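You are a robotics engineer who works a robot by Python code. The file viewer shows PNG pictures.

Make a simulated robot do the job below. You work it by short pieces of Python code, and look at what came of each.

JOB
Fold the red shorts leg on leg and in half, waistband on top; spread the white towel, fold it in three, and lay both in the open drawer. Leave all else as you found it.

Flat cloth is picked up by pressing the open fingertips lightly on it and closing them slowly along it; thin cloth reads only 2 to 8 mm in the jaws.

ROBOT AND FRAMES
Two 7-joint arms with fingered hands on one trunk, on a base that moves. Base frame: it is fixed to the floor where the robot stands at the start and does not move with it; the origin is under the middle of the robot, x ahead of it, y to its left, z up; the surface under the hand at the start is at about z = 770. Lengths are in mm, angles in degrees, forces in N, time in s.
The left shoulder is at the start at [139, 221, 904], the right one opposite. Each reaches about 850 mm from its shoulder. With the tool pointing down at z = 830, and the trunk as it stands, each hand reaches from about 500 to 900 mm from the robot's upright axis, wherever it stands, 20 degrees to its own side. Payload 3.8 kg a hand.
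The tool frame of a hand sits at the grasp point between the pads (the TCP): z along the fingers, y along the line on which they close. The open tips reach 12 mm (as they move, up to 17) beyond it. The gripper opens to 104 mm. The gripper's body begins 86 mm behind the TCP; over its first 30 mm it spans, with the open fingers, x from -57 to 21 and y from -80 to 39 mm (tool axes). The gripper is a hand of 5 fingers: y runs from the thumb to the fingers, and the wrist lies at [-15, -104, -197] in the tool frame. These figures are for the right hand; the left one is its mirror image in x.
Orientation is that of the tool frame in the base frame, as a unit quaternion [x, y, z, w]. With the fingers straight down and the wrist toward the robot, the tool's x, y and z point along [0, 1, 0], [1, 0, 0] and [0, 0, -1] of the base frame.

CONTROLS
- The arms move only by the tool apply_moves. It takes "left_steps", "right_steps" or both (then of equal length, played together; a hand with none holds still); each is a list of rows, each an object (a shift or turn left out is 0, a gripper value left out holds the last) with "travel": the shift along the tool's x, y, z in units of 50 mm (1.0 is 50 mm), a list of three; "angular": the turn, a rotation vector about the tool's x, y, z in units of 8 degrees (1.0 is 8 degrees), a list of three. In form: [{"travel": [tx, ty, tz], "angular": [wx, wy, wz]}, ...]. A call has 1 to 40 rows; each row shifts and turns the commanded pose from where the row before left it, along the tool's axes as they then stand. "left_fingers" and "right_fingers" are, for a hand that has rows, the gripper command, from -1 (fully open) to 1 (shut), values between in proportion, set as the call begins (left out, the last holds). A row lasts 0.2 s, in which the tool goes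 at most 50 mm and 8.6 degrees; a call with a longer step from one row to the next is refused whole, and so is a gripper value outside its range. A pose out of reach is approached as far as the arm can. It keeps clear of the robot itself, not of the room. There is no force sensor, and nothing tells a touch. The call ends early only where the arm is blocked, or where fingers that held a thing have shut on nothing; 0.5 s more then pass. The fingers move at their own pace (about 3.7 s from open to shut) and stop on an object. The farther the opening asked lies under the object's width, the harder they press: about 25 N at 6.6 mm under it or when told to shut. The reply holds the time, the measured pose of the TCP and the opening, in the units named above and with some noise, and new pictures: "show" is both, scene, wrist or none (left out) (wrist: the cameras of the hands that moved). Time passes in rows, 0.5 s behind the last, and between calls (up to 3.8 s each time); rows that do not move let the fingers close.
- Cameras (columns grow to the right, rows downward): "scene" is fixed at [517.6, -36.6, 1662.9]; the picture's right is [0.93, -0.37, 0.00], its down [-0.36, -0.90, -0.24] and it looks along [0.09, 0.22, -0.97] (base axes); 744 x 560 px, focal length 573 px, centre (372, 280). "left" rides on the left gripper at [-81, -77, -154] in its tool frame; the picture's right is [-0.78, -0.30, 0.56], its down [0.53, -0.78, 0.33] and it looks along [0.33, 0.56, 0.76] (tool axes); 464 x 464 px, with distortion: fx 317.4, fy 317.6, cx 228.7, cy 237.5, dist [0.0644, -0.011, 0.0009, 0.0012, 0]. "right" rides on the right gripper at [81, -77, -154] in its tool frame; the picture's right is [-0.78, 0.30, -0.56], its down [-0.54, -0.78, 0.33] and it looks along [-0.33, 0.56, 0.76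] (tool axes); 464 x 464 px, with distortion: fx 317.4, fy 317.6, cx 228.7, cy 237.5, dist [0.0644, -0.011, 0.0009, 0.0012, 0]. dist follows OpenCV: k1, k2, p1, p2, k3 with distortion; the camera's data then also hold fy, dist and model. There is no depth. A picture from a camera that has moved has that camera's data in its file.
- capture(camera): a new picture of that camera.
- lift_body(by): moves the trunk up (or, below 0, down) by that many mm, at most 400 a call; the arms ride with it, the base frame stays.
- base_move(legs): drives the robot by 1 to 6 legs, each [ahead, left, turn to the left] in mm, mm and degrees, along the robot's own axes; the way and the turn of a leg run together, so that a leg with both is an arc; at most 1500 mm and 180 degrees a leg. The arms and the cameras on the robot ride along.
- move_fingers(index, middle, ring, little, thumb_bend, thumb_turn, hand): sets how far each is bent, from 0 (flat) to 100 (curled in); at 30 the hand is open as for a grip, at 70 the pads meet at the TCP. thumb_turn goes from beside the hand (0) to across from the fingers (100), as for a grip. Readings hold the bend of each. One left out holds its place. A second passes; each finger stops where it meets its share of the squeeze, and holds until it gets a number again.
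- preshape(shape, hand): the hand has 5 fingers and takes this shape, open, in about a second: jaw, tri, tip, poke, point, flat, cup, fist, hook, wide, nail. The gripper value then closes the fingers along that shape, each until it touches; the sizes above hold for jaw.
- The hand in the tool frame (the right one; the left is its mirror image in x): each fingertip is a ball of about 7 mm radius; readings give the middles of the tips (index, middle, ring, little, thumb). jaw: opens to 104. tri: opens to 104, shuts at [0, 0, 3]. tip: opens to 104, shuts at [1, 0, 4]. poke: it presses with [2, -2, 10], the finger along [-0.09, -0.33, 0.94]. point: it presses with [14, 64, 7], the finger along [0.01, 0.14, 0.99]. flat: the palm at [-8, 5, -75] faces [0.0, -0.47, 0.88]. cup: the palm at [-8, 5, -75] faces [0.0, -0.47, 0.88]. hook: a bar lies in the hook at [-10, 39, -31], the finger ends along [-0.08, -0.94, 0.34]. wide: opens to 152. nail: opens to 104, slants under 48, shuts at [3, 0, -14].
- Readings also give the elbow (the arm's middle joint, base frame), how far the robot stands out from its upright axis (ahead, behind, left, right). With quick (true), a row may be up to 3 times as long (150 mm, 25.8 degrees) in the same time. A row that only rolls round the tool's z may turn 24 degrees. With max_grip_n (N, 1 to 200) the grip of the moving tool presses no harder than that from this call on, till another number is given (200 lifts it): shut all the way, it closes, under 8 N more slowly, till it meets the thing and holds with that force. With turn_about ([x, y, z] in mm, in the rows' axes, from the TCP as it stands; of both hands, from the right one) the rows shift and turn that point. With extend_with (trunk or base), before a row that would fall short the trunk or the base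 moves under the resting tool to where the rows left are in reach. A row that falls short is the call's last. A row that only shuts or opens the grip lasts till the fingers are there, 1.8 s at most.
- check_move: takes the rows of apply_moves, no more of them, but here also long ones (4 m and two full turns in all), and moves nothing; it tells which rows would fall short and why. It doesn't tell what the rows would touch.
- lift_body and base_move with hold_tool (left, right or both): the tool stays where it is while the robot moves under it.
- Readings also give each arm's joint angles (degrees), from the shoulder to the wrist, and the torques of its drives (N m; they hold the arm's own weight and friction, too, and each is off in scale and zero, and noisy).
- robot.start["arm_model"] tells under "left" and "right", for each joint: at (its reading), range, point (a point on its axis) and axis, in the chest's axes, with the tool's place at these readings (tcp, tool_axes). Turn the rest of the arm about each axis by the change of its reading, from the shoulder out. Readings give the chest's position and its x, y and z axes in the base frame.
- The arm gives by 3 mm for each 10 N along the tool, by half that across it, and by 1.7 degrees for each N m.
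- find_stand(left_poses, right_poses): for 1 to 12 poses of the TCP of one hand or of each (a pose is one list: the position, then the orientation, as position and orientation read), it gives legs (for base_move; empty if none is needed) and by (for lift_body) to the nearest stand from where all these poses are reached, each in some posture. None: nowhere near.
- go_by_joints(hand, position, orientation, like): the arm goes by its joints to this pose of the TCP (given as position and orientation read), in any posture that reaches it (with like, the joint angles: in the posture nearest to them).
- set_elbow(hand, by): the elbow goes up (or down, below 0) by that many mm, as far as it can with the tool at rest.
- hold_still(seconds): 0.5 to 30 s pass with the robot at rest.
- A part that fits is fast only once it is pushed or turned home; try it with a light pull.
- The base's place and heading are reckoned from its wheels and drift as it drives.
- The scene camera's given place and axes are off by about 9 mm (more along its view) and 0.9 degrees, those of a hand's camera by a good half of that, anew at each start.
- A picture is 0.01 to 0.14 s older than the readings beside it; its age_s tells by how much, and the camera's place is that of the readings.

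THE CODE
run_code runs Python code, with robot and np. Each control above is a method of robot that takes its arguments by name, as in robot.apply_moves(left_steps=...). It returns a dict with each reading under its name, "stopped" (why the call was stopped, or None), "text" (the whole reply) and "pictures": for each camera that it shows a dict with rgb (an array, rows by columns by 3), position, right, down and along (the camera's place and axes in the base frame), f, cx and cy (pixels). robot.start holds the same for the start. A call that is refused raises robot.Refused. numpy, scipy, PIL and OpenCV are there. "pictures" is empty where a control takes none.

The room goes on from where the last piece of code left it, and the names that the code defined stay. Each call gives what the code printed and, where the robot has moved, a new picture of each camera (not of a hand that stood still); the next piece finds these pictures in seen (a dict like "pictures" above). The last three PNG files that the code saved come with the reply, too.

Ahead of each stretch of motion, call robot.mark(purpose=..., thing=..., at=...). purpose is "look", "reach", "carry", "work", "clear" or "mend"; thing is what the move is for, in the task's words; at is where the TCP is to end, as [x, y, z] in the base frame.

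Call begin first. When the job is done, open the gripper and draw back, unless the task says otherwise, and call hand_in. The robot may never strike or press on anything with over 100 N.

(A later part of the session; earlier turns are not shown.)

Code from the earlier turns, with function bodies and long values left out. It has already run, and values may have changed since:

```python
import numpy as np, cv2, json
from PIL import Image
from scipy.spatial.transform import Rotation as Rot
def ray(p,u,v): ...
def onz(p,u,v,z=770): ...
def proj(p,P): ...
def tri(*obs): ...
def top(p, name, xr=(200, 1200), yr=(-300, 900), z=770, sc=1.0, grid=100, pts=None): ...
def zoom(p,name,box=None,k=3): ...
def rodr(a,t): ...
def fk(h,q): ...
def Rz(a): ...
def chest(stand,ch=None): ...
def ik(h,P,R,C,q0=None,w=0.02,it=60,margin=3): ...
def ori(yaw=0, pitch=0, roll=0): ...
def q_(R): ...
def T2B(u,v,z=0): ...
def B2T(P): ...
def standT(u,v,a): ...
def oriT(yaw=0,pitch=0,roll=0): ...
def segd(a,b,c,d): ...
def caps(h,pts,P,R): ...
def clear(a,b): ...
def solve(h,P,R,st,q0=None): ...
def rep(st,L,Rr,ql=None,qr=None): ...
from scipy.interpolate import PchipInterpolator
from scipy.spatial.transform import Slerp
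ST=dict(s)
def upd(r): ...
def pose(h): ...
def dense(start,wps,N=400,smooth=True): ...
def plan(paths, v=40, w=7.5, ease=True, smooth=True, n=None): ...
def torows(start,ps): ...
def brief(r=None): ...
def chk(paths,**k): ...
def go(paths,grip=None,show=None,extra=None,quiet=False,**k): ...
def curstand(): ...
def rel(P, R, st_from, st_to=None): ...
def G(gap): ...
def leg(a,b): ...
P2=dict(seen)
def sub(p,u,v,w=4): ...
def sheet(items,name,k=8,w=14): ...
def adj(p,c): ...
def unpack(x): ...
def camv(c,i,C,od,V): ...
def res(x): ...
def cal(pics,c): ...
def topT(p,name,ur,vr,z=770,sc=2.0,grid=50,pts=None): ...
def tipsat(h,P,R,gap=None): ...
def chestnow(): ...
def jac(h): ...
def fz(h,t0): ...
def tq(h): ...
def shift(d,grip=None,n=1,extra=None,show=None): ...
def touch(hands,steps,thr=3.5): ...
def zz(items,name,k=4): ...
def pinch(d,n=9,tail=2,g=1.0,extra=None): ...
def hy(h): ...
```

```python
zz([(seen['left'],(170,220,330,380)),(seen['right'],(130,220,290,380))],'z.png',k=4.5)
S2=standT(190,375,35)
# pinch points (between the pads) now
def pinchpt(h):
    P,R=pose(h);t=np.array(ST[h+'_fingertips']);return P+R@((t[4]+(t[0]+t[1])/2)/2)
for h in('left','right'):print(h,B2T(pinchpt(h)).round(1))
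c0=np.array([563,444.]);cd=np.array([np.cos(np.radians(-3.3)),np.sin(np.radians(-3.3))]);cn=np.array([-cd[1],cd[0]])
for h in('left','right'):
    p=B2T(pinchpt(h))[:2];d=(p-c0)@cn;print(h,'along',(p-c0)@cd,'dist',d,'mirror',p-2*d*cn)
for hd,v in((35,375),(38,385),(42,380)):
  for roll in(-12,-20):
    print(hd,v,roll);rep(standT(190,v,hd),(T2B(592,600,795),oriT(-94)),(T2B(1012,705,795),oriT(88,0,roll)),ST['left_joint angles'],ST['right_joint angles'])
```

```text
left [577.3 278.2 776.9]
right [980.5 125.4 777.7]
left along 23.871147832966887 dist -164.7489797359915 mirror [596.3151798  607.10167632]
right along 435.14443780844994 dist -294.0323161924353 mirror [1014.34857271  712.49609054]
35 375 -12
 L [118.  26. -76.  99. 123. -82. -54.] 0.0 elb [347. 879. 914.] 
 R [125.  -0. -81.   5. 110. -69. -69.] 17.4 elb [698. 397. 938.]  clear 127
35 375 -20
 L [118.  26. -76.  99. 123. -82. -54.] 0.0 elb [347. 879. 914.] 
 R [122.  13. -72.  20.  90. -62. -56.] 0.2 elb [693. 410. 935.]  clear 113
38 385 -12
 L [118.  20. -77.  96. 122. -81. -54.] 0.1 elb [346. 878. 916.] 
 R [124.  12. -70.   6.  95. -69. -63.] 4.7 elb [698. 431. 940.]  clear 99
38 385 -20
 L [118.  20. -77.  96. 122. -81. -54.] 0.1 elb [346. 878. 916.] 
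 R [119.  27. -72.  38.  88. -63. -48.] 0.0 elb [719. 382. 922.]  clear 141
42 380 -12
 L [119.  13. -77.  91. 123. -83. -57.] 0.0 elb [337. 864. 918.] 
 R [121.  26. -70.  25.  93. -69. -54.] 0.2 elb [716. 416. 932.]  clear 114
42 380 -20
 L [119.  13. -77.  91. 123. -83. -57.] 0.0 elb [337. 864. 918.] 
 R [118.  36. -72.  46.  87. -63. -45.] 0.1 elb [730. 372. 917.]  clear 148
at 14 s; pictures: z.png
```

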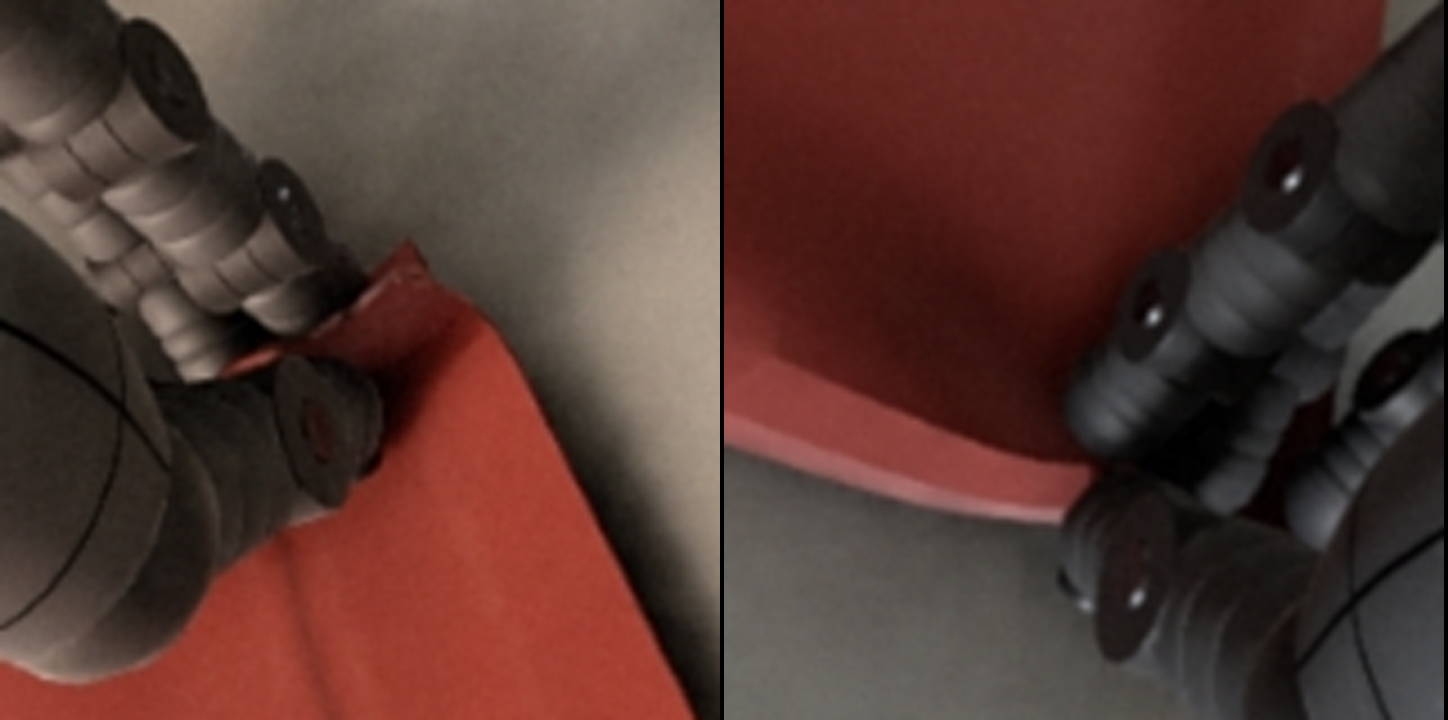

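```python
def cl(al,d,z): 
    p=c0+al*cd+d*cn;return T2B(p[0],p[1],z)
def aldz(P):
    p=B2T(P);return np.round([(p[:2]-c0)@cd,(p[:2]-c0)@cn,p[2]],1)
def tcp_for(h,Pp,R):
    t=np.array(ST[h+'_fingertips']);return Pp-R@((t[4]+(t[0]+t[1])/2)/2)
RL=oriT(-95,0);RR=oriT(77,0,-10)
L=[(tcp_for('left',cl(25,-159,812),RL),RL),(tcp_for('left',cl(27,-133,862),RL),RL)]
Rr=[(tcp_for('right',cl(435,-283,835),oriT(78,2,-7)),oriT(78,2,-7)),(tcp_for('right',cl(436,-235,930),RR),RR)]
robot.mark(purpose='work',thing='red shorts: fold leg on leg',at=Rr[-1][0].round().tolist())
r=go({'left':L,'right':Rr},v=22)
```

```text
left T [579.6 304.7 862.8] gap 0.0 elb [347. 575. 941.] q [124.  31. -71.  97. 128. -88. -51.] tq [10.45, -0.36, 6.53, -0.48, 0.97, 0.21, 0.13]
right T [986.9 195.4 929.4] gap 1.6 elb [686. -46. 981.] q [133.  34. -70.  40.  94. -83. -42.] tq [14.26, -1.99, 7.58, 2.9, 0.31, 0.87, 0.14]
t 16.0 stand T [170.  72.] 29.9 chest [276.7, 89.4, 922.0]
at 16 s; pictures: scene, right, left
```

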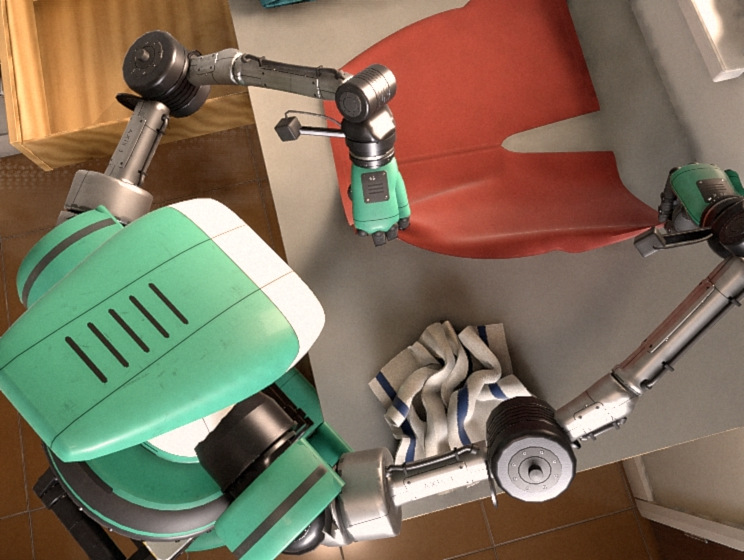

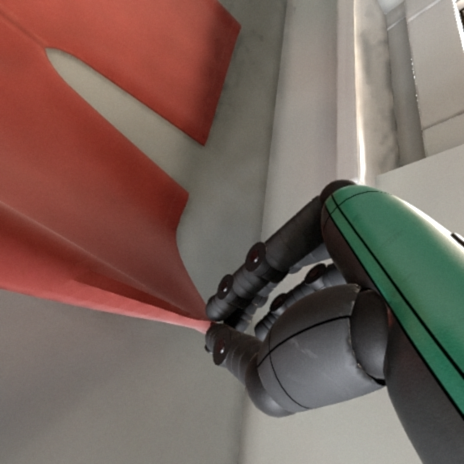

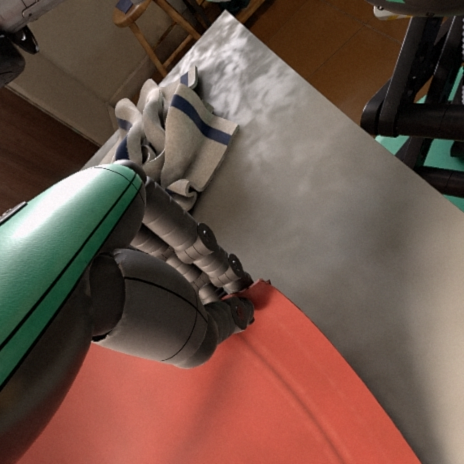

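```python
P4=dict(seen)
print('sill',[B2T(x) if i==0 else x for i,x in enumerate(tri((cal(P2,'scene'),716,78),(cal(P2,'right'),376,138)))])
rc=cal(P4,'right')
print('L corner',B2T(onz(rc,240,27,775)),'hemLi',B2T(onz(rc,204,146,771)),'hemRi',B2T(onz(rc,188,193,771)),'crotch',B2T(onz(rc,45,48,771)))
S2=standT(200,380,36);Sa=standT(177,145,31.4)
pr=rel(*pose('right'),curstand(),Sa);print('right after B',aldz(pr[0]))
pl2=rel(*pose('left'),Sa,S2);pr2=rel(*pr,Sa,S2);print('after A',aldz(pl2[0]),aldz(pr2[0]))
rep(Sa,pose('left'),pr,ST['left_joint angles'],ST['right_joint angles'])
for yaw,roll in((82,-20),(82,-24),(76,-20),(76,-16)):
    R=oriT(yaw,0,roll);rep(S2,(T2B(596,602,795),oriT(-92)),(tcp_for('right',cl(435,296,790),R),R),ST['left_joint angles'],ST['right_joint angles'])
```

```text
sill [array([1172.98076887,  403.83124213,  894.46281559]), [np.float64(0.07521741682721998), np.float64(0.0752174168271114)]]
L corner [1060.10452151  717.89988143  775.        ] hemLi [1042.98471807  444.42258884  771.        ] hemRi [1035.22348509  363.67612998  771.        ] crotch [851.54670161 422.26805842 771.        ]
right after B [ 435.2 -129.7  929.4]
after A [ 18.1 128.8 862.8] [426.7 170.1 929.4]
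 L [125.  21. -73.  99. 127. -82. -43.] 0.1 elb [379. 622. 952.] 
 R [132.  34. -70.  40.  94. -83. -42.] 0.0 elb [697.  39. 981.]  clear 164
 L [118.  25. -77. 100. 122. -80. -52.] 0.2 elb [350. 885. 914.] 
 R [121.  17. -76.  31.  86. -59. -41.] 0.0 elb [712. 405. 929.]  clear 124
 L [118.  25. -77. 100. 122. -80. -52.] 0.2 elb [350. 885. 914.] 
 R [120.  21. -78.  40.  82. -57. -36.] 0.1 elb [720. 386. 924.]  clear 137
 L [118.  25. -77. 100. 122. -80. -52.] 0.2 elb [350. 885. 914.] 
 R [121.  18. -79.  33.  82. -59. -32.] 0.0 elb [713. 402. 929.]  clear 125
 L [118.  25. -77. 100. 122. -80. -52.] 0.2 elb [350. 885. 914.] 
 R [122.  13. -76.  22.  86. -61. -38.] 0.3 elb [701. 425. 935.]  clear 104
at 16 s; pictures: none, as the robot has not moved
```

```python
robot.mark(purpose='work',thing='red shorts: fold leg on leg',at=pr2[0].round().tolist())
r=upd(robot.base_move(legs=[leg(curstand(),Sa)],hold_tool='left'));brief(r)
if not r['stopped']:
    r=upd(robot.base_move(legs=[leg(curstand(),standT(203,383,36))]));brief(r)
print(aldz(pinchpt('left')),aldz(pinchpt('right')))
```

```text
left T [581.  301.8 863. ] gap 0.0 elb [380. 618. 950.] q [125.  21. -72.  99. 126. -82. -43.] tq [10.3, -0.2, 6.88, -1.05, 0.96, 0.27, 0.14]
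right T [990.5 286.  928.5] gap 1.6 elb [696.  36. 981.] q [133.  34. -70.  40.  94. -83. -42.] tq [15.01, -1.77, 7.5, 2.59, 0.43, 0.73, 0.11]
t 18.6 stand T [179. 142.] 31.3 chest [292.2, 160.3, 922.0]
left T [594.1 563.8 863.6] gap 0.0 elb [370. 865. 950.] q [125.  21. -72.  99. 127. -82. -43.] tq [10.3, 0.1, 6.28, -0.93, 0.74, 0.21, 0.12]
right T [1003.8  579.   928.6] gap 1.6 elb [729. 308. 981.] q [133.  34. -70.  40.  94. -83. -42.] tq [14.29, -2.31, 7.65, 2.9, 0.47, 0.91, 0.06]
t 21.3 stand T [204. 376.] 35.8 chest [345.5, 393.6, 921.9]
[ 25.7 126.2 860.3] [432.2 150.1 927.3]
at 22 s; pictures: scene, right, left
```

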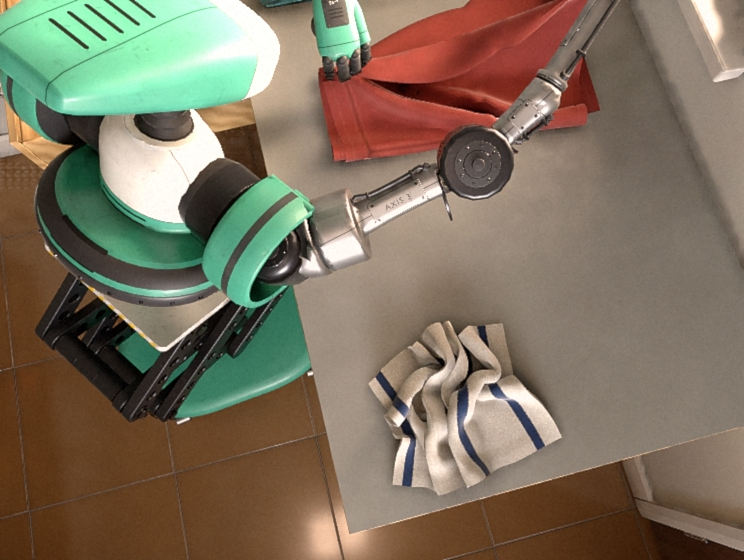

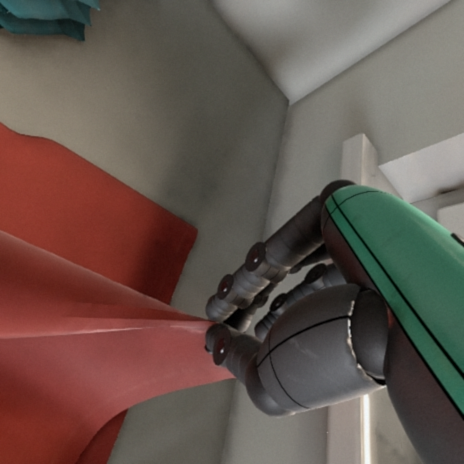

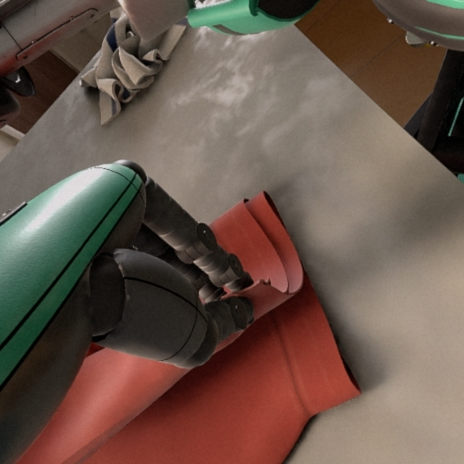

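```python
P5=dict(seen)
lc=cal(P5,'left');rc=cal(P5,'right')
print('wl',B2T(onz(lc,361,395,776)),'wl2',B2T(onz(lc,313,416,773)),'L',B2T(onz(rc,198,229,776)))
zoom(P5['scene'],'a.png',(290,0,640,200),3.5)
a=topT(lc,None,(480,760),(380,700),773,2)
b=topT(rc,None,(800,1150),(480,850),773,1.6)
Image.fromarray(np.hstack([a,b[:a.shape[0]]])).save('plan.png')
zoom(P5['left'],'b.png',(170,170,400,440),4)
```

```text
wl [574.34030335 629.07172861 776.        ] wl2 [611.7043401  629.25219114 773.        ] L [1060.00830046  713.20154042  776.        ]
at 22 s; pictures: a.png, plan.png, b.png
```

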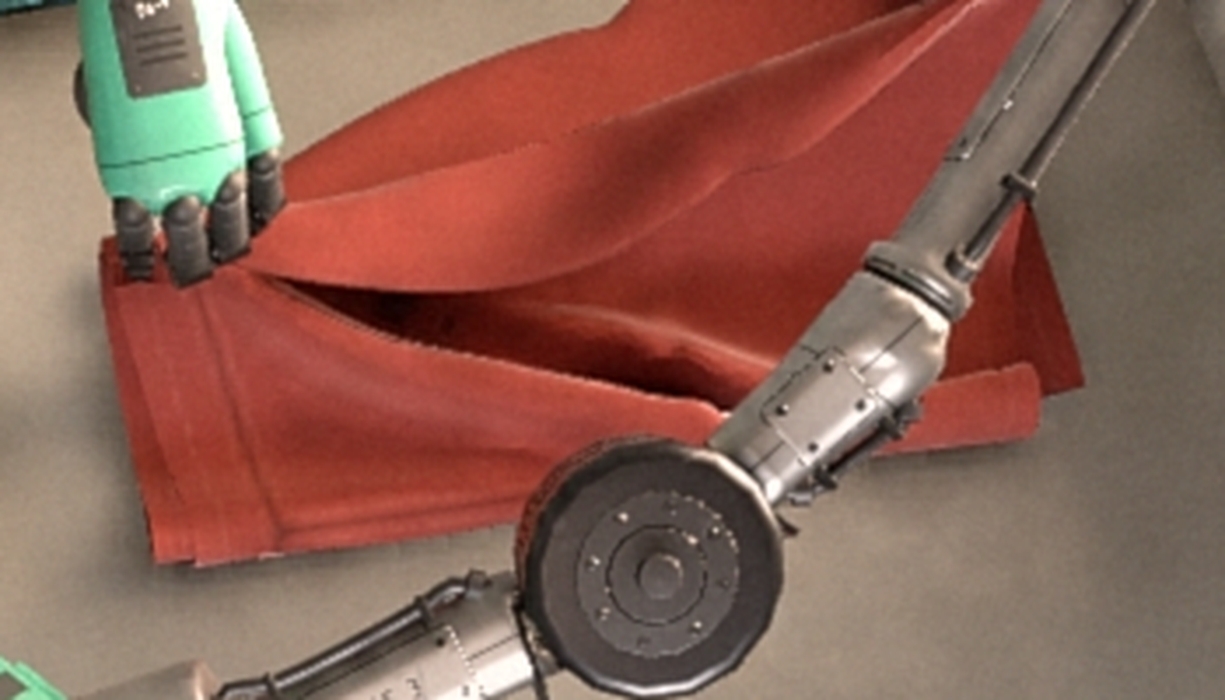

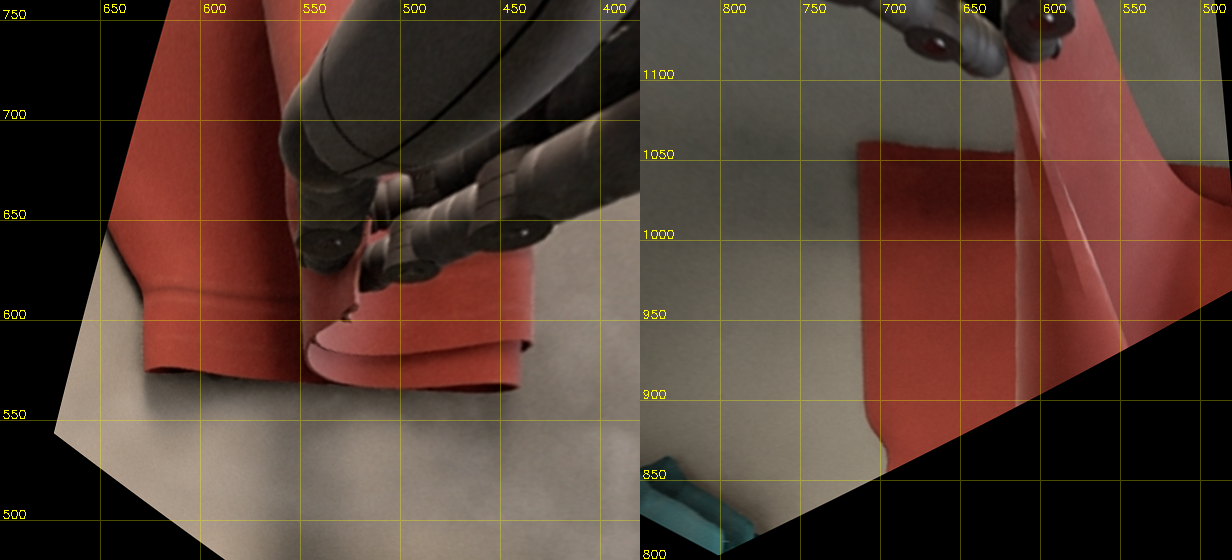

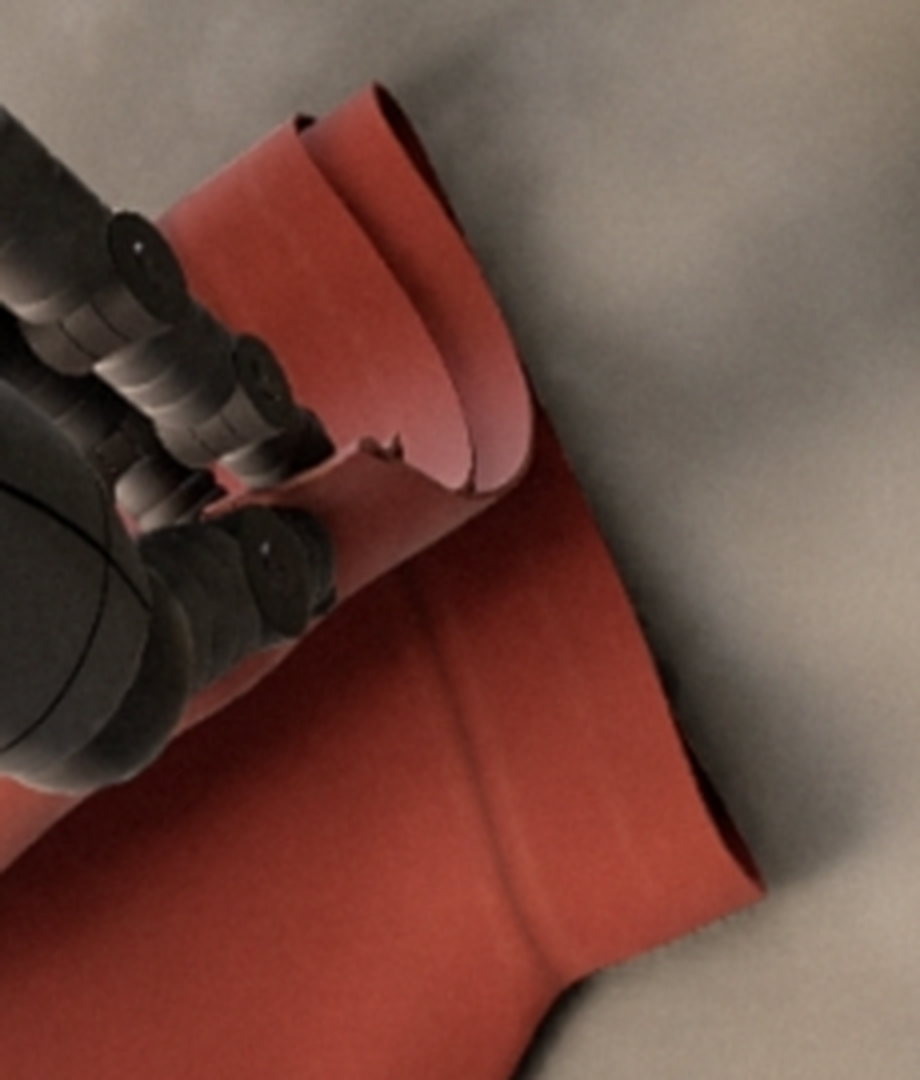

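```python
RL=oriT(-92,0);RR=oriT(82,0,-18);RRm=oriT(82,0,-15)
L=[(tcp_for('left',T2B(597,590,828),RL),RL),(tcp_for('left',T2B(599,605,787),RL),RL)]
Rr=[(tcp_for('right',T2B(1013,655,860),RRm),RRm),(tcp_for('right',T2B(1017,696,787),RR),RR)]
c=chk({'left':L,'right':Rr},v=22)
if 'every row' in c['text']:
    robot.mark(purpose='work',thing='red shorts: fold leg on leg',at=Rr[-1][0].round().tolist())
    r=go({'left':L,'right':Rr},v=22)
```

```text
11 rows: every row is in reach
left fingertips at the last pose, as now bent (base frame): [[665.0, 516.0, 786.0], [682.0, 514.0, 785.0], [698.0, 512.0, 790.0], [713.0, 508.0, 803.0], [673.0, 528.0, 788.0]]
right fingertips at the last pose, as now bent (base frame): [[1096.0, 564.0, 785.0], [1109.0, 561.0, 789.0], [1127.0, 559.0, 796.0], [1138.0, 558.0, 814.0], [1097.0, 549.0, 788.0]]
left T [596.4 601.6 791.4] gap 0.0 elb [348. 884. 911.] q [117.  27. -76. 102. 122. -80. -52.] tq [9.4, -0.31, 5.71, 0.07, 0.63, 0.1, 0.06]
right T [1016.9  706.6  788.4] gap 1.6 elb [718. 391. 925.] q [120.  18. -73.  31.  85. -62. -42.] tq [16.78, -1.41, 6.63, 2.86, 0.32, 0.99, 0.05]
t 24.5 stand T [204. 376.] 35.8 chest [344.3, 394.6, 922.8]
at 25 s; pictures: scene, right, left
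```

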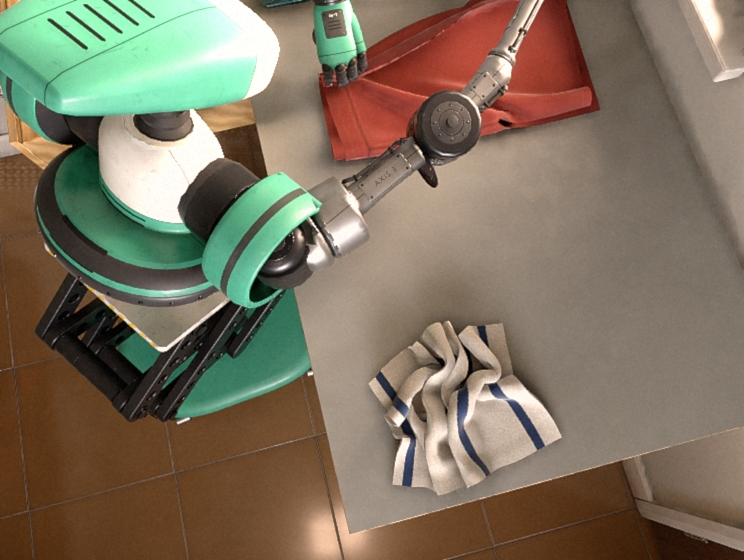

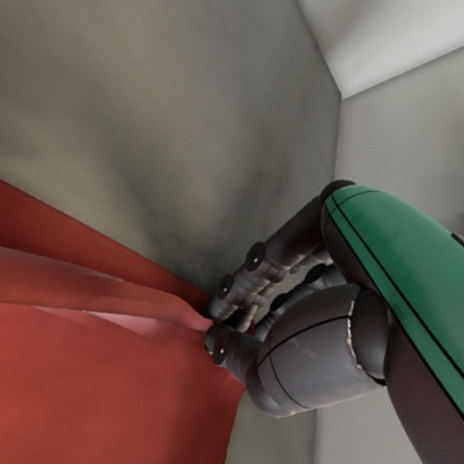

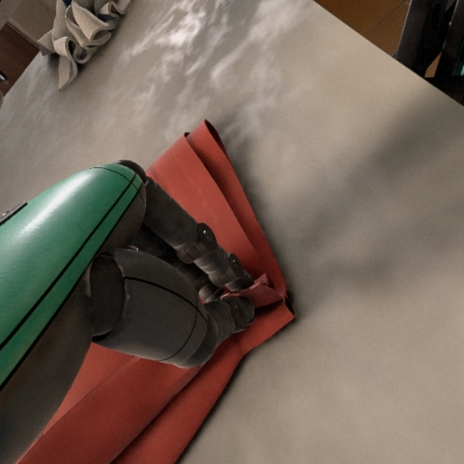

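```python
pl_,RL=pose('left');pr_,RR=pose('right')
RR2=oriT(80,0,-20)
L=[(pl_+T2B(0,14,0),RL),(pl_+T2B(0,38,2),RL),(pl_+T2B(0,50,25),RL),(T2B(600,650,890),RL)]
Rr=[(pr_+T2B(-2,10,1),RR),(pr_+T2B(-10,30,3),RR2),(pr_+T2B(-25,36,28),RR2),(T2B(930,690,880),oriT(82,0,-10))]
c=chk({'left':L,'right':Rr},v=10)
```

```text
19 rows: every row is in reach
left fingertips at the last pose, as now bent (base frame): [[675.0, 564.0, 885.0], [693.0, 563.0, 885.0], [708.0, 560.0, 889.0], [723.0, 556.0, 902.0], [683.0, 576.0, 887.0]]
right fingertips at the last pose, as now bent (base frame): [[1007.0, 560.0, 877.0], [1020.0, 556.0, 880.0], [1039.0, 554.0, 884.0], [1052.0, 552.0, 901.0], [1008.0, 545.0, 879.0]]
at 26 s; pictures: scene
```

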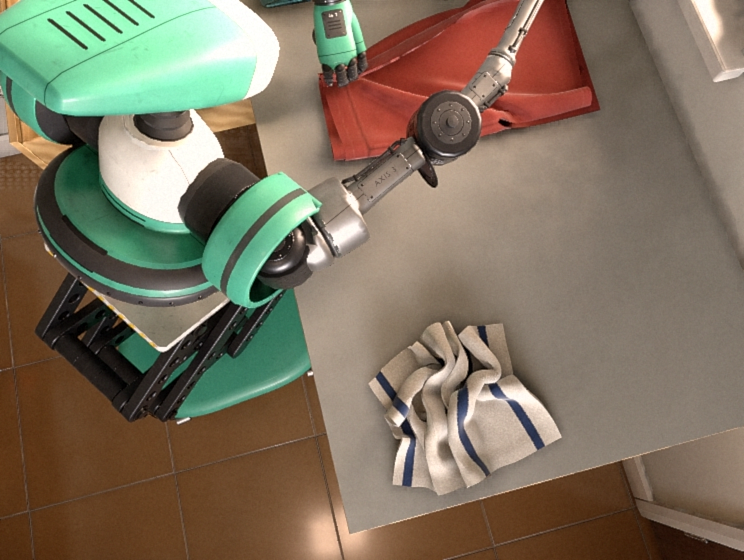

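```python
def run(pl,grip=None,pre=0,post=0,extra=None,quiet=False):
    Z={'travel':[0,0,0]}
    a={h+'_steps':[Z]*pre+torows(pose(h),p)+[Z]*post for h,p in pl.items()}
    if grip:
        for h,g in grip.items(): a[h+'_fingers']=g
    if extra:a.update(extra)
    r=upd(robot.apply_moves(**a))
    if not quiet: brief(r)
    elif r.get('stopped'): print('STOPPED',r['stopped'])
    return r
def timed(h,keys,start=None):
    # keys: [(row index,P,R)] -> one pose a row, smooth
    st=start or pose(h)
    t=np.array([0]+[k[0] for k in keys],float);Ps=np.array([st[0]]+[k[1] for k in keys]);Rs=Rot.from_matrix([st[1]]+[k[2] for k in keys])
    tt=np.arange(1,int(t[-1])+1)
    return list(zip(PchipInterpolator(t,Ps)(tt),Slerp(t,Rs)(tt).as_matrix()))
ks=[4,8,10,15]
pl={'left':timed('left',[(k,*w) for k,w in zip(ks,L)]),'right':timed('right',[(k,*w) for k,w in zip(ks,Rr)])}
robot.mark(purpose='clear',thing='red shorts',at=Rr[-1][0].round().tolist())
r=run(pl,grip={'left':G(45),'right':G(45)},pre=3)
```

```text
left T [600.6 650.  888.7] gap 45.1 elb [344. 881. 954.] q [126.  27. -70.  90. 130. -93. -54.] tq [10.31, 0.33, 5.94, -0.29, 0.78, 0.37, 0.02]
right T [930.  690.1 880.5] gap 42.6 elb [731. 330. 957.] q [127.  30. -74.  58.  89. -74. -22.] tq [14.42, -1.86, 9.44, 0.9, 0.29, 0.72, 0.02]
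t 30.4 stand T [204. 376.] 35.8 chest [344.3, 394.5, 923.5]
at 30 s; pictures: scene, right, left
```

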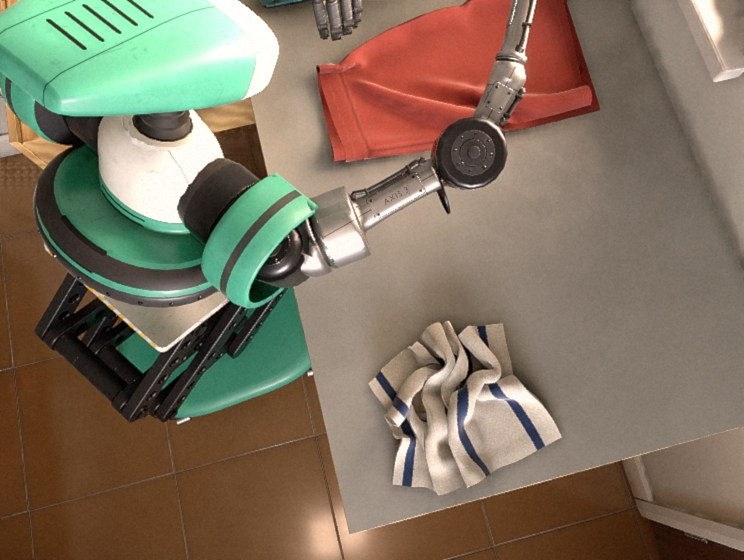

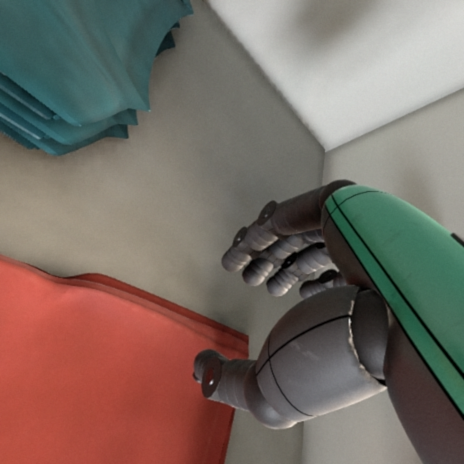

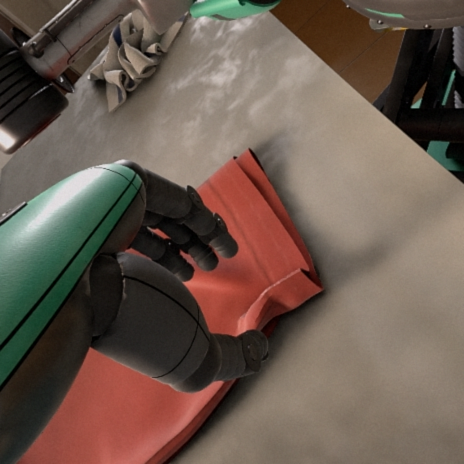

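```python
P6=dict(seen)
zoom(P6['scene'],'a.png',(290,0,640,200),3.5)
zoom(P6['left'],'b.png',(150,130,370,464),3.5)
lc=cal(P6,'left');rc=cal(P6,'right')
a=topT(lc,None,(480,1130),(380,880),773,1.2)
b=topT(rc,None,(480,1130),(380,880),773,1.2)
c=topT(cal(P6,'scene'),None,(480,1130),(380,880),773,1.2)
Image.fromarray(np.hstack([a,b,c])).save('plan.png')
```

```text
at 30 s; pictures: a.png, b.png, plan.png
```

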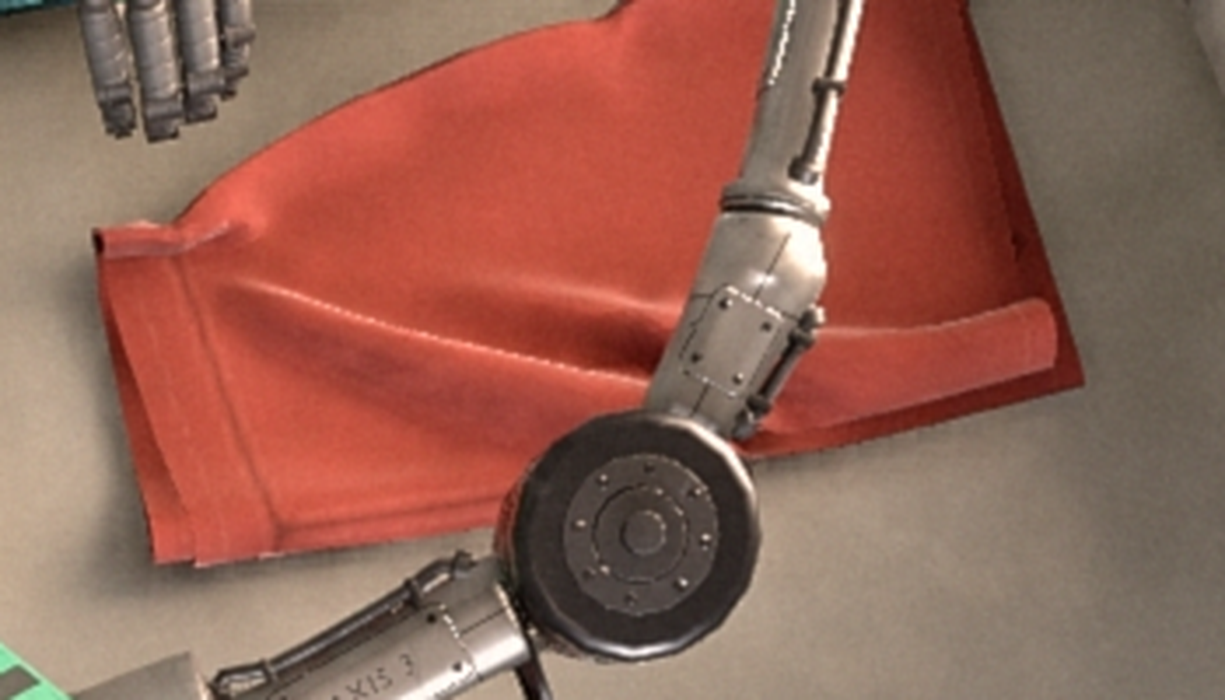

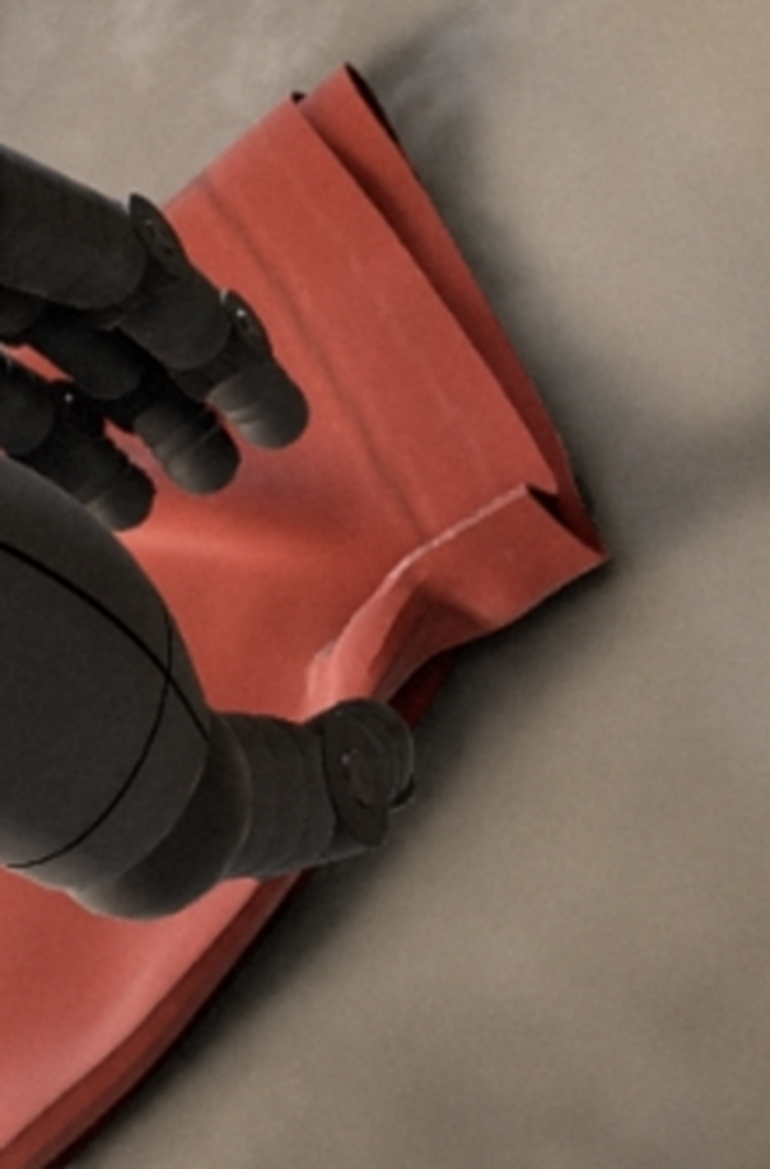

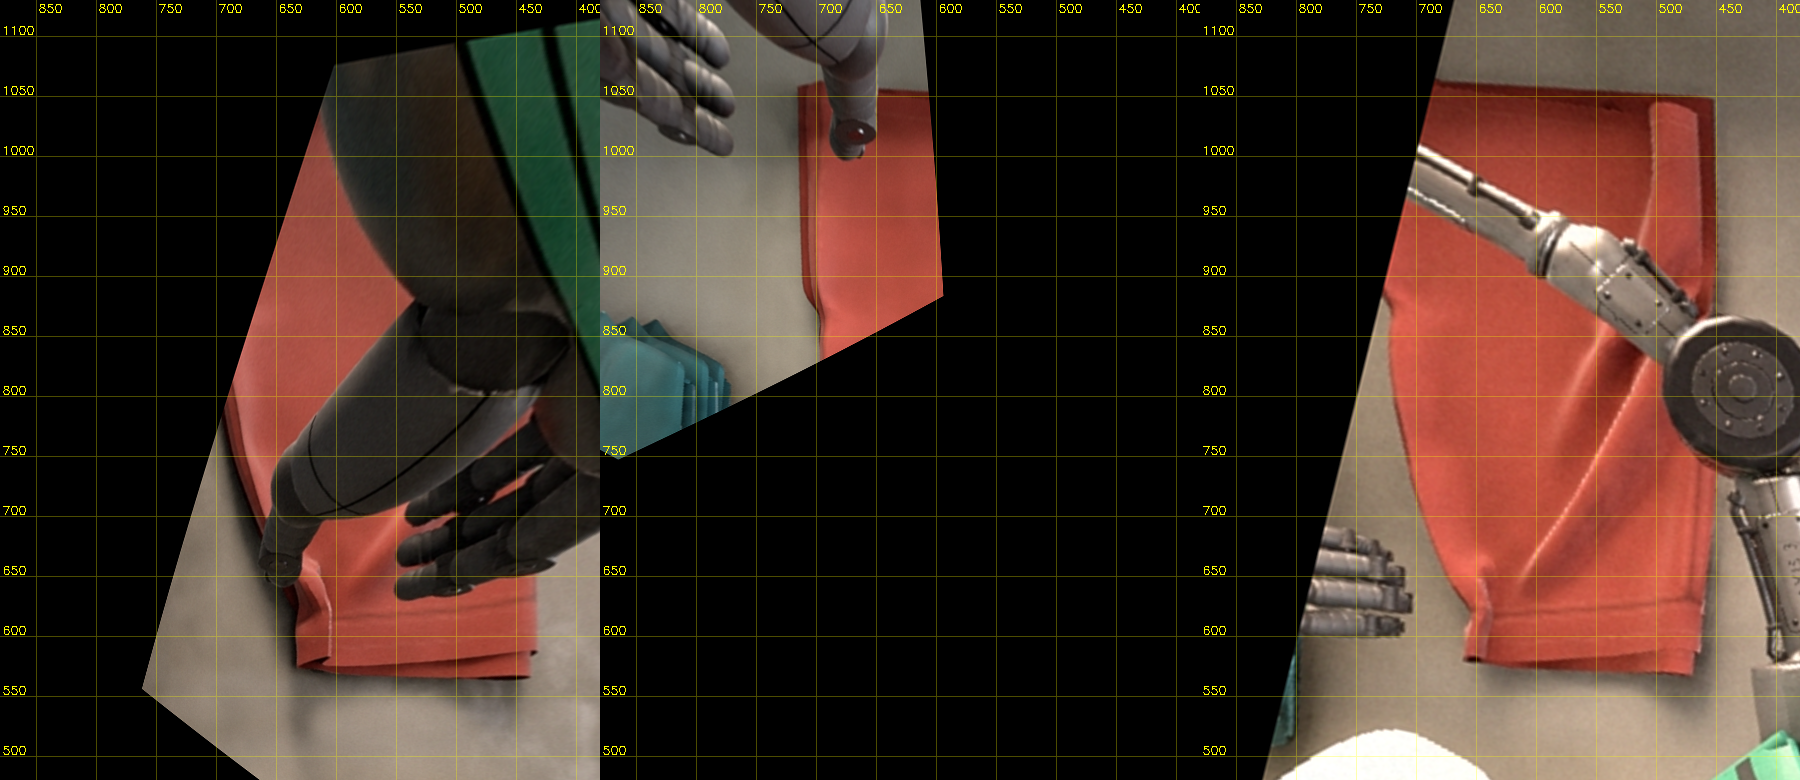

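```python
for st in [(120,405,10),(140,405,12),(100,405,8)]:
    S3=standT(*st);print(st)
    ql,qr=rep(S3,(T2B(595,618,785),oriT(-33)),(T2B(592,457,785),oriT(33)),ST['left_joint angles'],ST['right_joint angles'])
    ql,qr=rep(S3,(T2B(610,606,1040),oriT(-33)),(T2B(610,466,1040),oriT(33)),ql,qr)
    ql,qr=rep(S3,(T2B(860,590,800),oriT(-28)),(T2B(855,450,800),oriT(28)),ql,qr)
```

```text
(120, 405, 10)
 L [127.  70. -85. 132.  89. -64.  23.] 0.1 elb [299. 930. 929.] 
 R [125.  46. -80. 136.  70. -83.  69.] 0.0 elb [549.  63. 937.]  clear 65
 L [150.  47. -71.  97. 110. -91.  18.] 0.0 elb [ 365.  871. 1030.] 
 R [ 148.   31.  -65.  100.   96. -101.   51.] 0.0 elb [ 537.  125. 1051.]  clear 44
 L [125.  24. -86.  63.  92. -63.   1.] 0.0 elb [479. 785. 942.] 
 R [121.  32. -80.  81.  72. -70.  32.] 0.0 elb [579. 129. 928.]  clear 25
(140, 405, 12)
 L [128.  69. -85. 135.  89. -64.  24.] 0.1 elb [304. 935. 931.] 
 R [124.  48. -79. 141.  71. -85.  72.] 0.6 elb [575.  68. 936.]  clear 65
 L [151.  47. -71.  99. 112. -91.  19.] 0.0 elb [ 369.  877. 1033.] 
 R [ 149.   33.  -63.  104.   97. -103.   55.] 0.0 elb [ 563.  128. 1050.]  clear 44
 L [125.  24. -86.  67.  91. -62.   4.] 0.0 elb [484. 798. 944.] 
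 R [120.  38. -79.  89.  71. -72.  36.] 0.0 elb [599. 116. 923.]  clear 25
(100, 405, 8)
 L [126.  71. -85. 130.  89. -64.  21.] 0.1 elb [294. 925. 927.] 
 R [124.  43. -81. 131.  69. -81.  65.] 0.2 elb [525.  62. 937.]  clear 65
 L [149.  48. -71.  95. 108. -92.  16.] 0.0 elb [ 362.  864. 1027.] 
 R [148.  28. -66.  95.  94. -98.  47.] 0.0 elb [ 513.  125. 1051.]  clear 44
 L [124.  23. -84.  57.  92. -63.  -2.] 0.1 elb [473. 770. 939.] 
 R [122.  26. -81.  71.  74. -68.  28.] 0.0 elb [557. 145. 930.]  clear 25
at 30 s; pictures: none, as the robot has not moved
```

```python
S3=standT(105,403,8)
robot.mark(purpose='reach',thing='red shorts: waistband',at=T2B(592,457,850).round().tolist())
r=upd(robot.base_move(legs=[leg(curstand(),S3)],hold_tool='left'));brief(r)
L=[(T2B(593,620,845),oriT(-33,3))];Rr=[(T2B(590,457,845),oriT(33,3))]
if not r['stopped']:
    c=chk({'left':L,'right':Rr})
    if 'every row' in c['text']: r=go({'left':L,'right':Rr},grip={'left':G(58),'right':G(62)})
```

```text
left T [603.5 650.  887.9] gap 45.1 elb [363. 893. 934.] q [123.  57. -67.  97. 128. -94. -49.] tq [9.26, -0.92, 6.06, -0.27, 0.85, 0.33, 0.06]
right T [897.9 344.1 879.7] gap 42.6 elb [554. 119. 957.] q [127.  30. -74.  57.  89. -74. -22.] tq [15.01, -2.27, 9.58, 1.24, 0.23, 0.76, 0.11]
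t 34.9 stand T [107. 403.] 8.2 chest [265.9, 385.0, 922.6]
10 rows: every row is in reach
left fingertips at the last pose, as now bent (base frame): [[687.0, 513.0, 843.0], [699.0, 525.0, 843.0], [710.0, 538.0, 847.0], [720.0, 548.0, 860.0], [646.0, 556.0, 841.0]]
right fingertips at the last pose, as now bent (base frame): [[670.0, 394.0, 843.0], [677.0, 378.0, 843.0], [684.0, 364.0, 847.0], [692.0, 350.0, 859.0], [617.0, 362.0, 840.0]]
left T [592.2 619.7 845.6] gap 57.6 elb [294. 923. 927.] q [123.  72. -70. 129.  95. -70.  19.] tq [7.21, -0.43, 6.04, -1.07, -0.21, 0.46, 0.09]
right T [589.9 456.8 844.8] gap 62.4 elb [529.  63. 962.] q [130.  42. -75. 130.  76. -85.  65.] tq [8.76, -1.2, 10.02, -2.78, -0.4, 0.42, 0.09]
t 37.3 stand T [107. 403.] 8.2 chest [265.5, 384.9, 923.0]
at 37 s; pictures: scene, right, left
```

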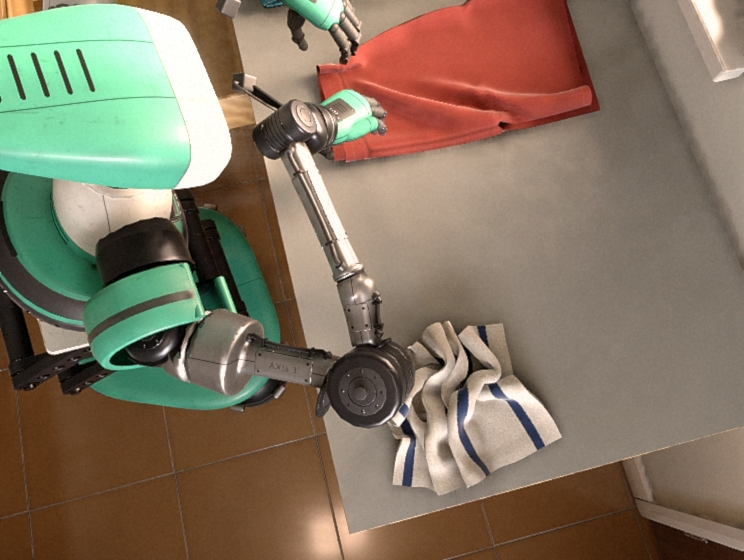

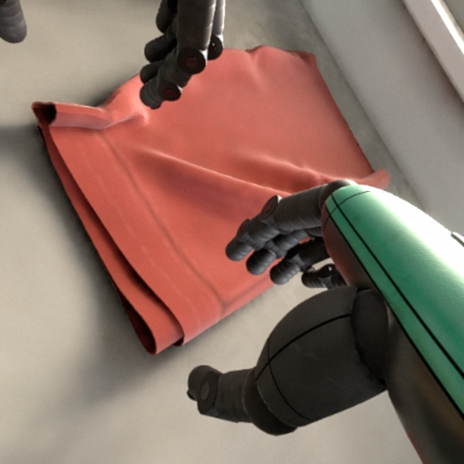

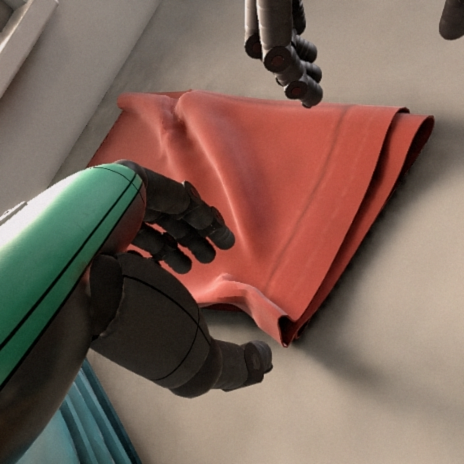

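```python
P7=dict(seen);lc=cal(P7,'left');rc=cal(P7,'right')
zz([(P7['left'],(240,80,450,370)),(P7['right'],(10,80,220,370))],'z.png',k=3.5)
def triT(*o):
    X,e=tri(*o);return B2T(X).round(1),np.round(e,1)
print('right inner',triT((lc,434,117),(rc,155,353)))
print('right outer',triT((lc,407,108),(rc,182,345)))
print('left top',triT((lc,285,346),(rc,33,104)))
a=topT(lc,None,(500,720),(380,700),772,2.4)
b=topT(rc,None,(500,720),(380,700),772,2.4)
Image.fromarray(np.hstack([a,b])).save('plan.png')
```

```text
right inner (array([566. , 450.1, 783.8]), array([0.3, 0.3]))
right outer (array([586.4, 443. , 782. ]), array([0.8, 0.8]))
left top (array([575.9, 633.8, 788.9]), array([0.1, 0.1]))
at 37 s; pictures: z.png, plan.png
```

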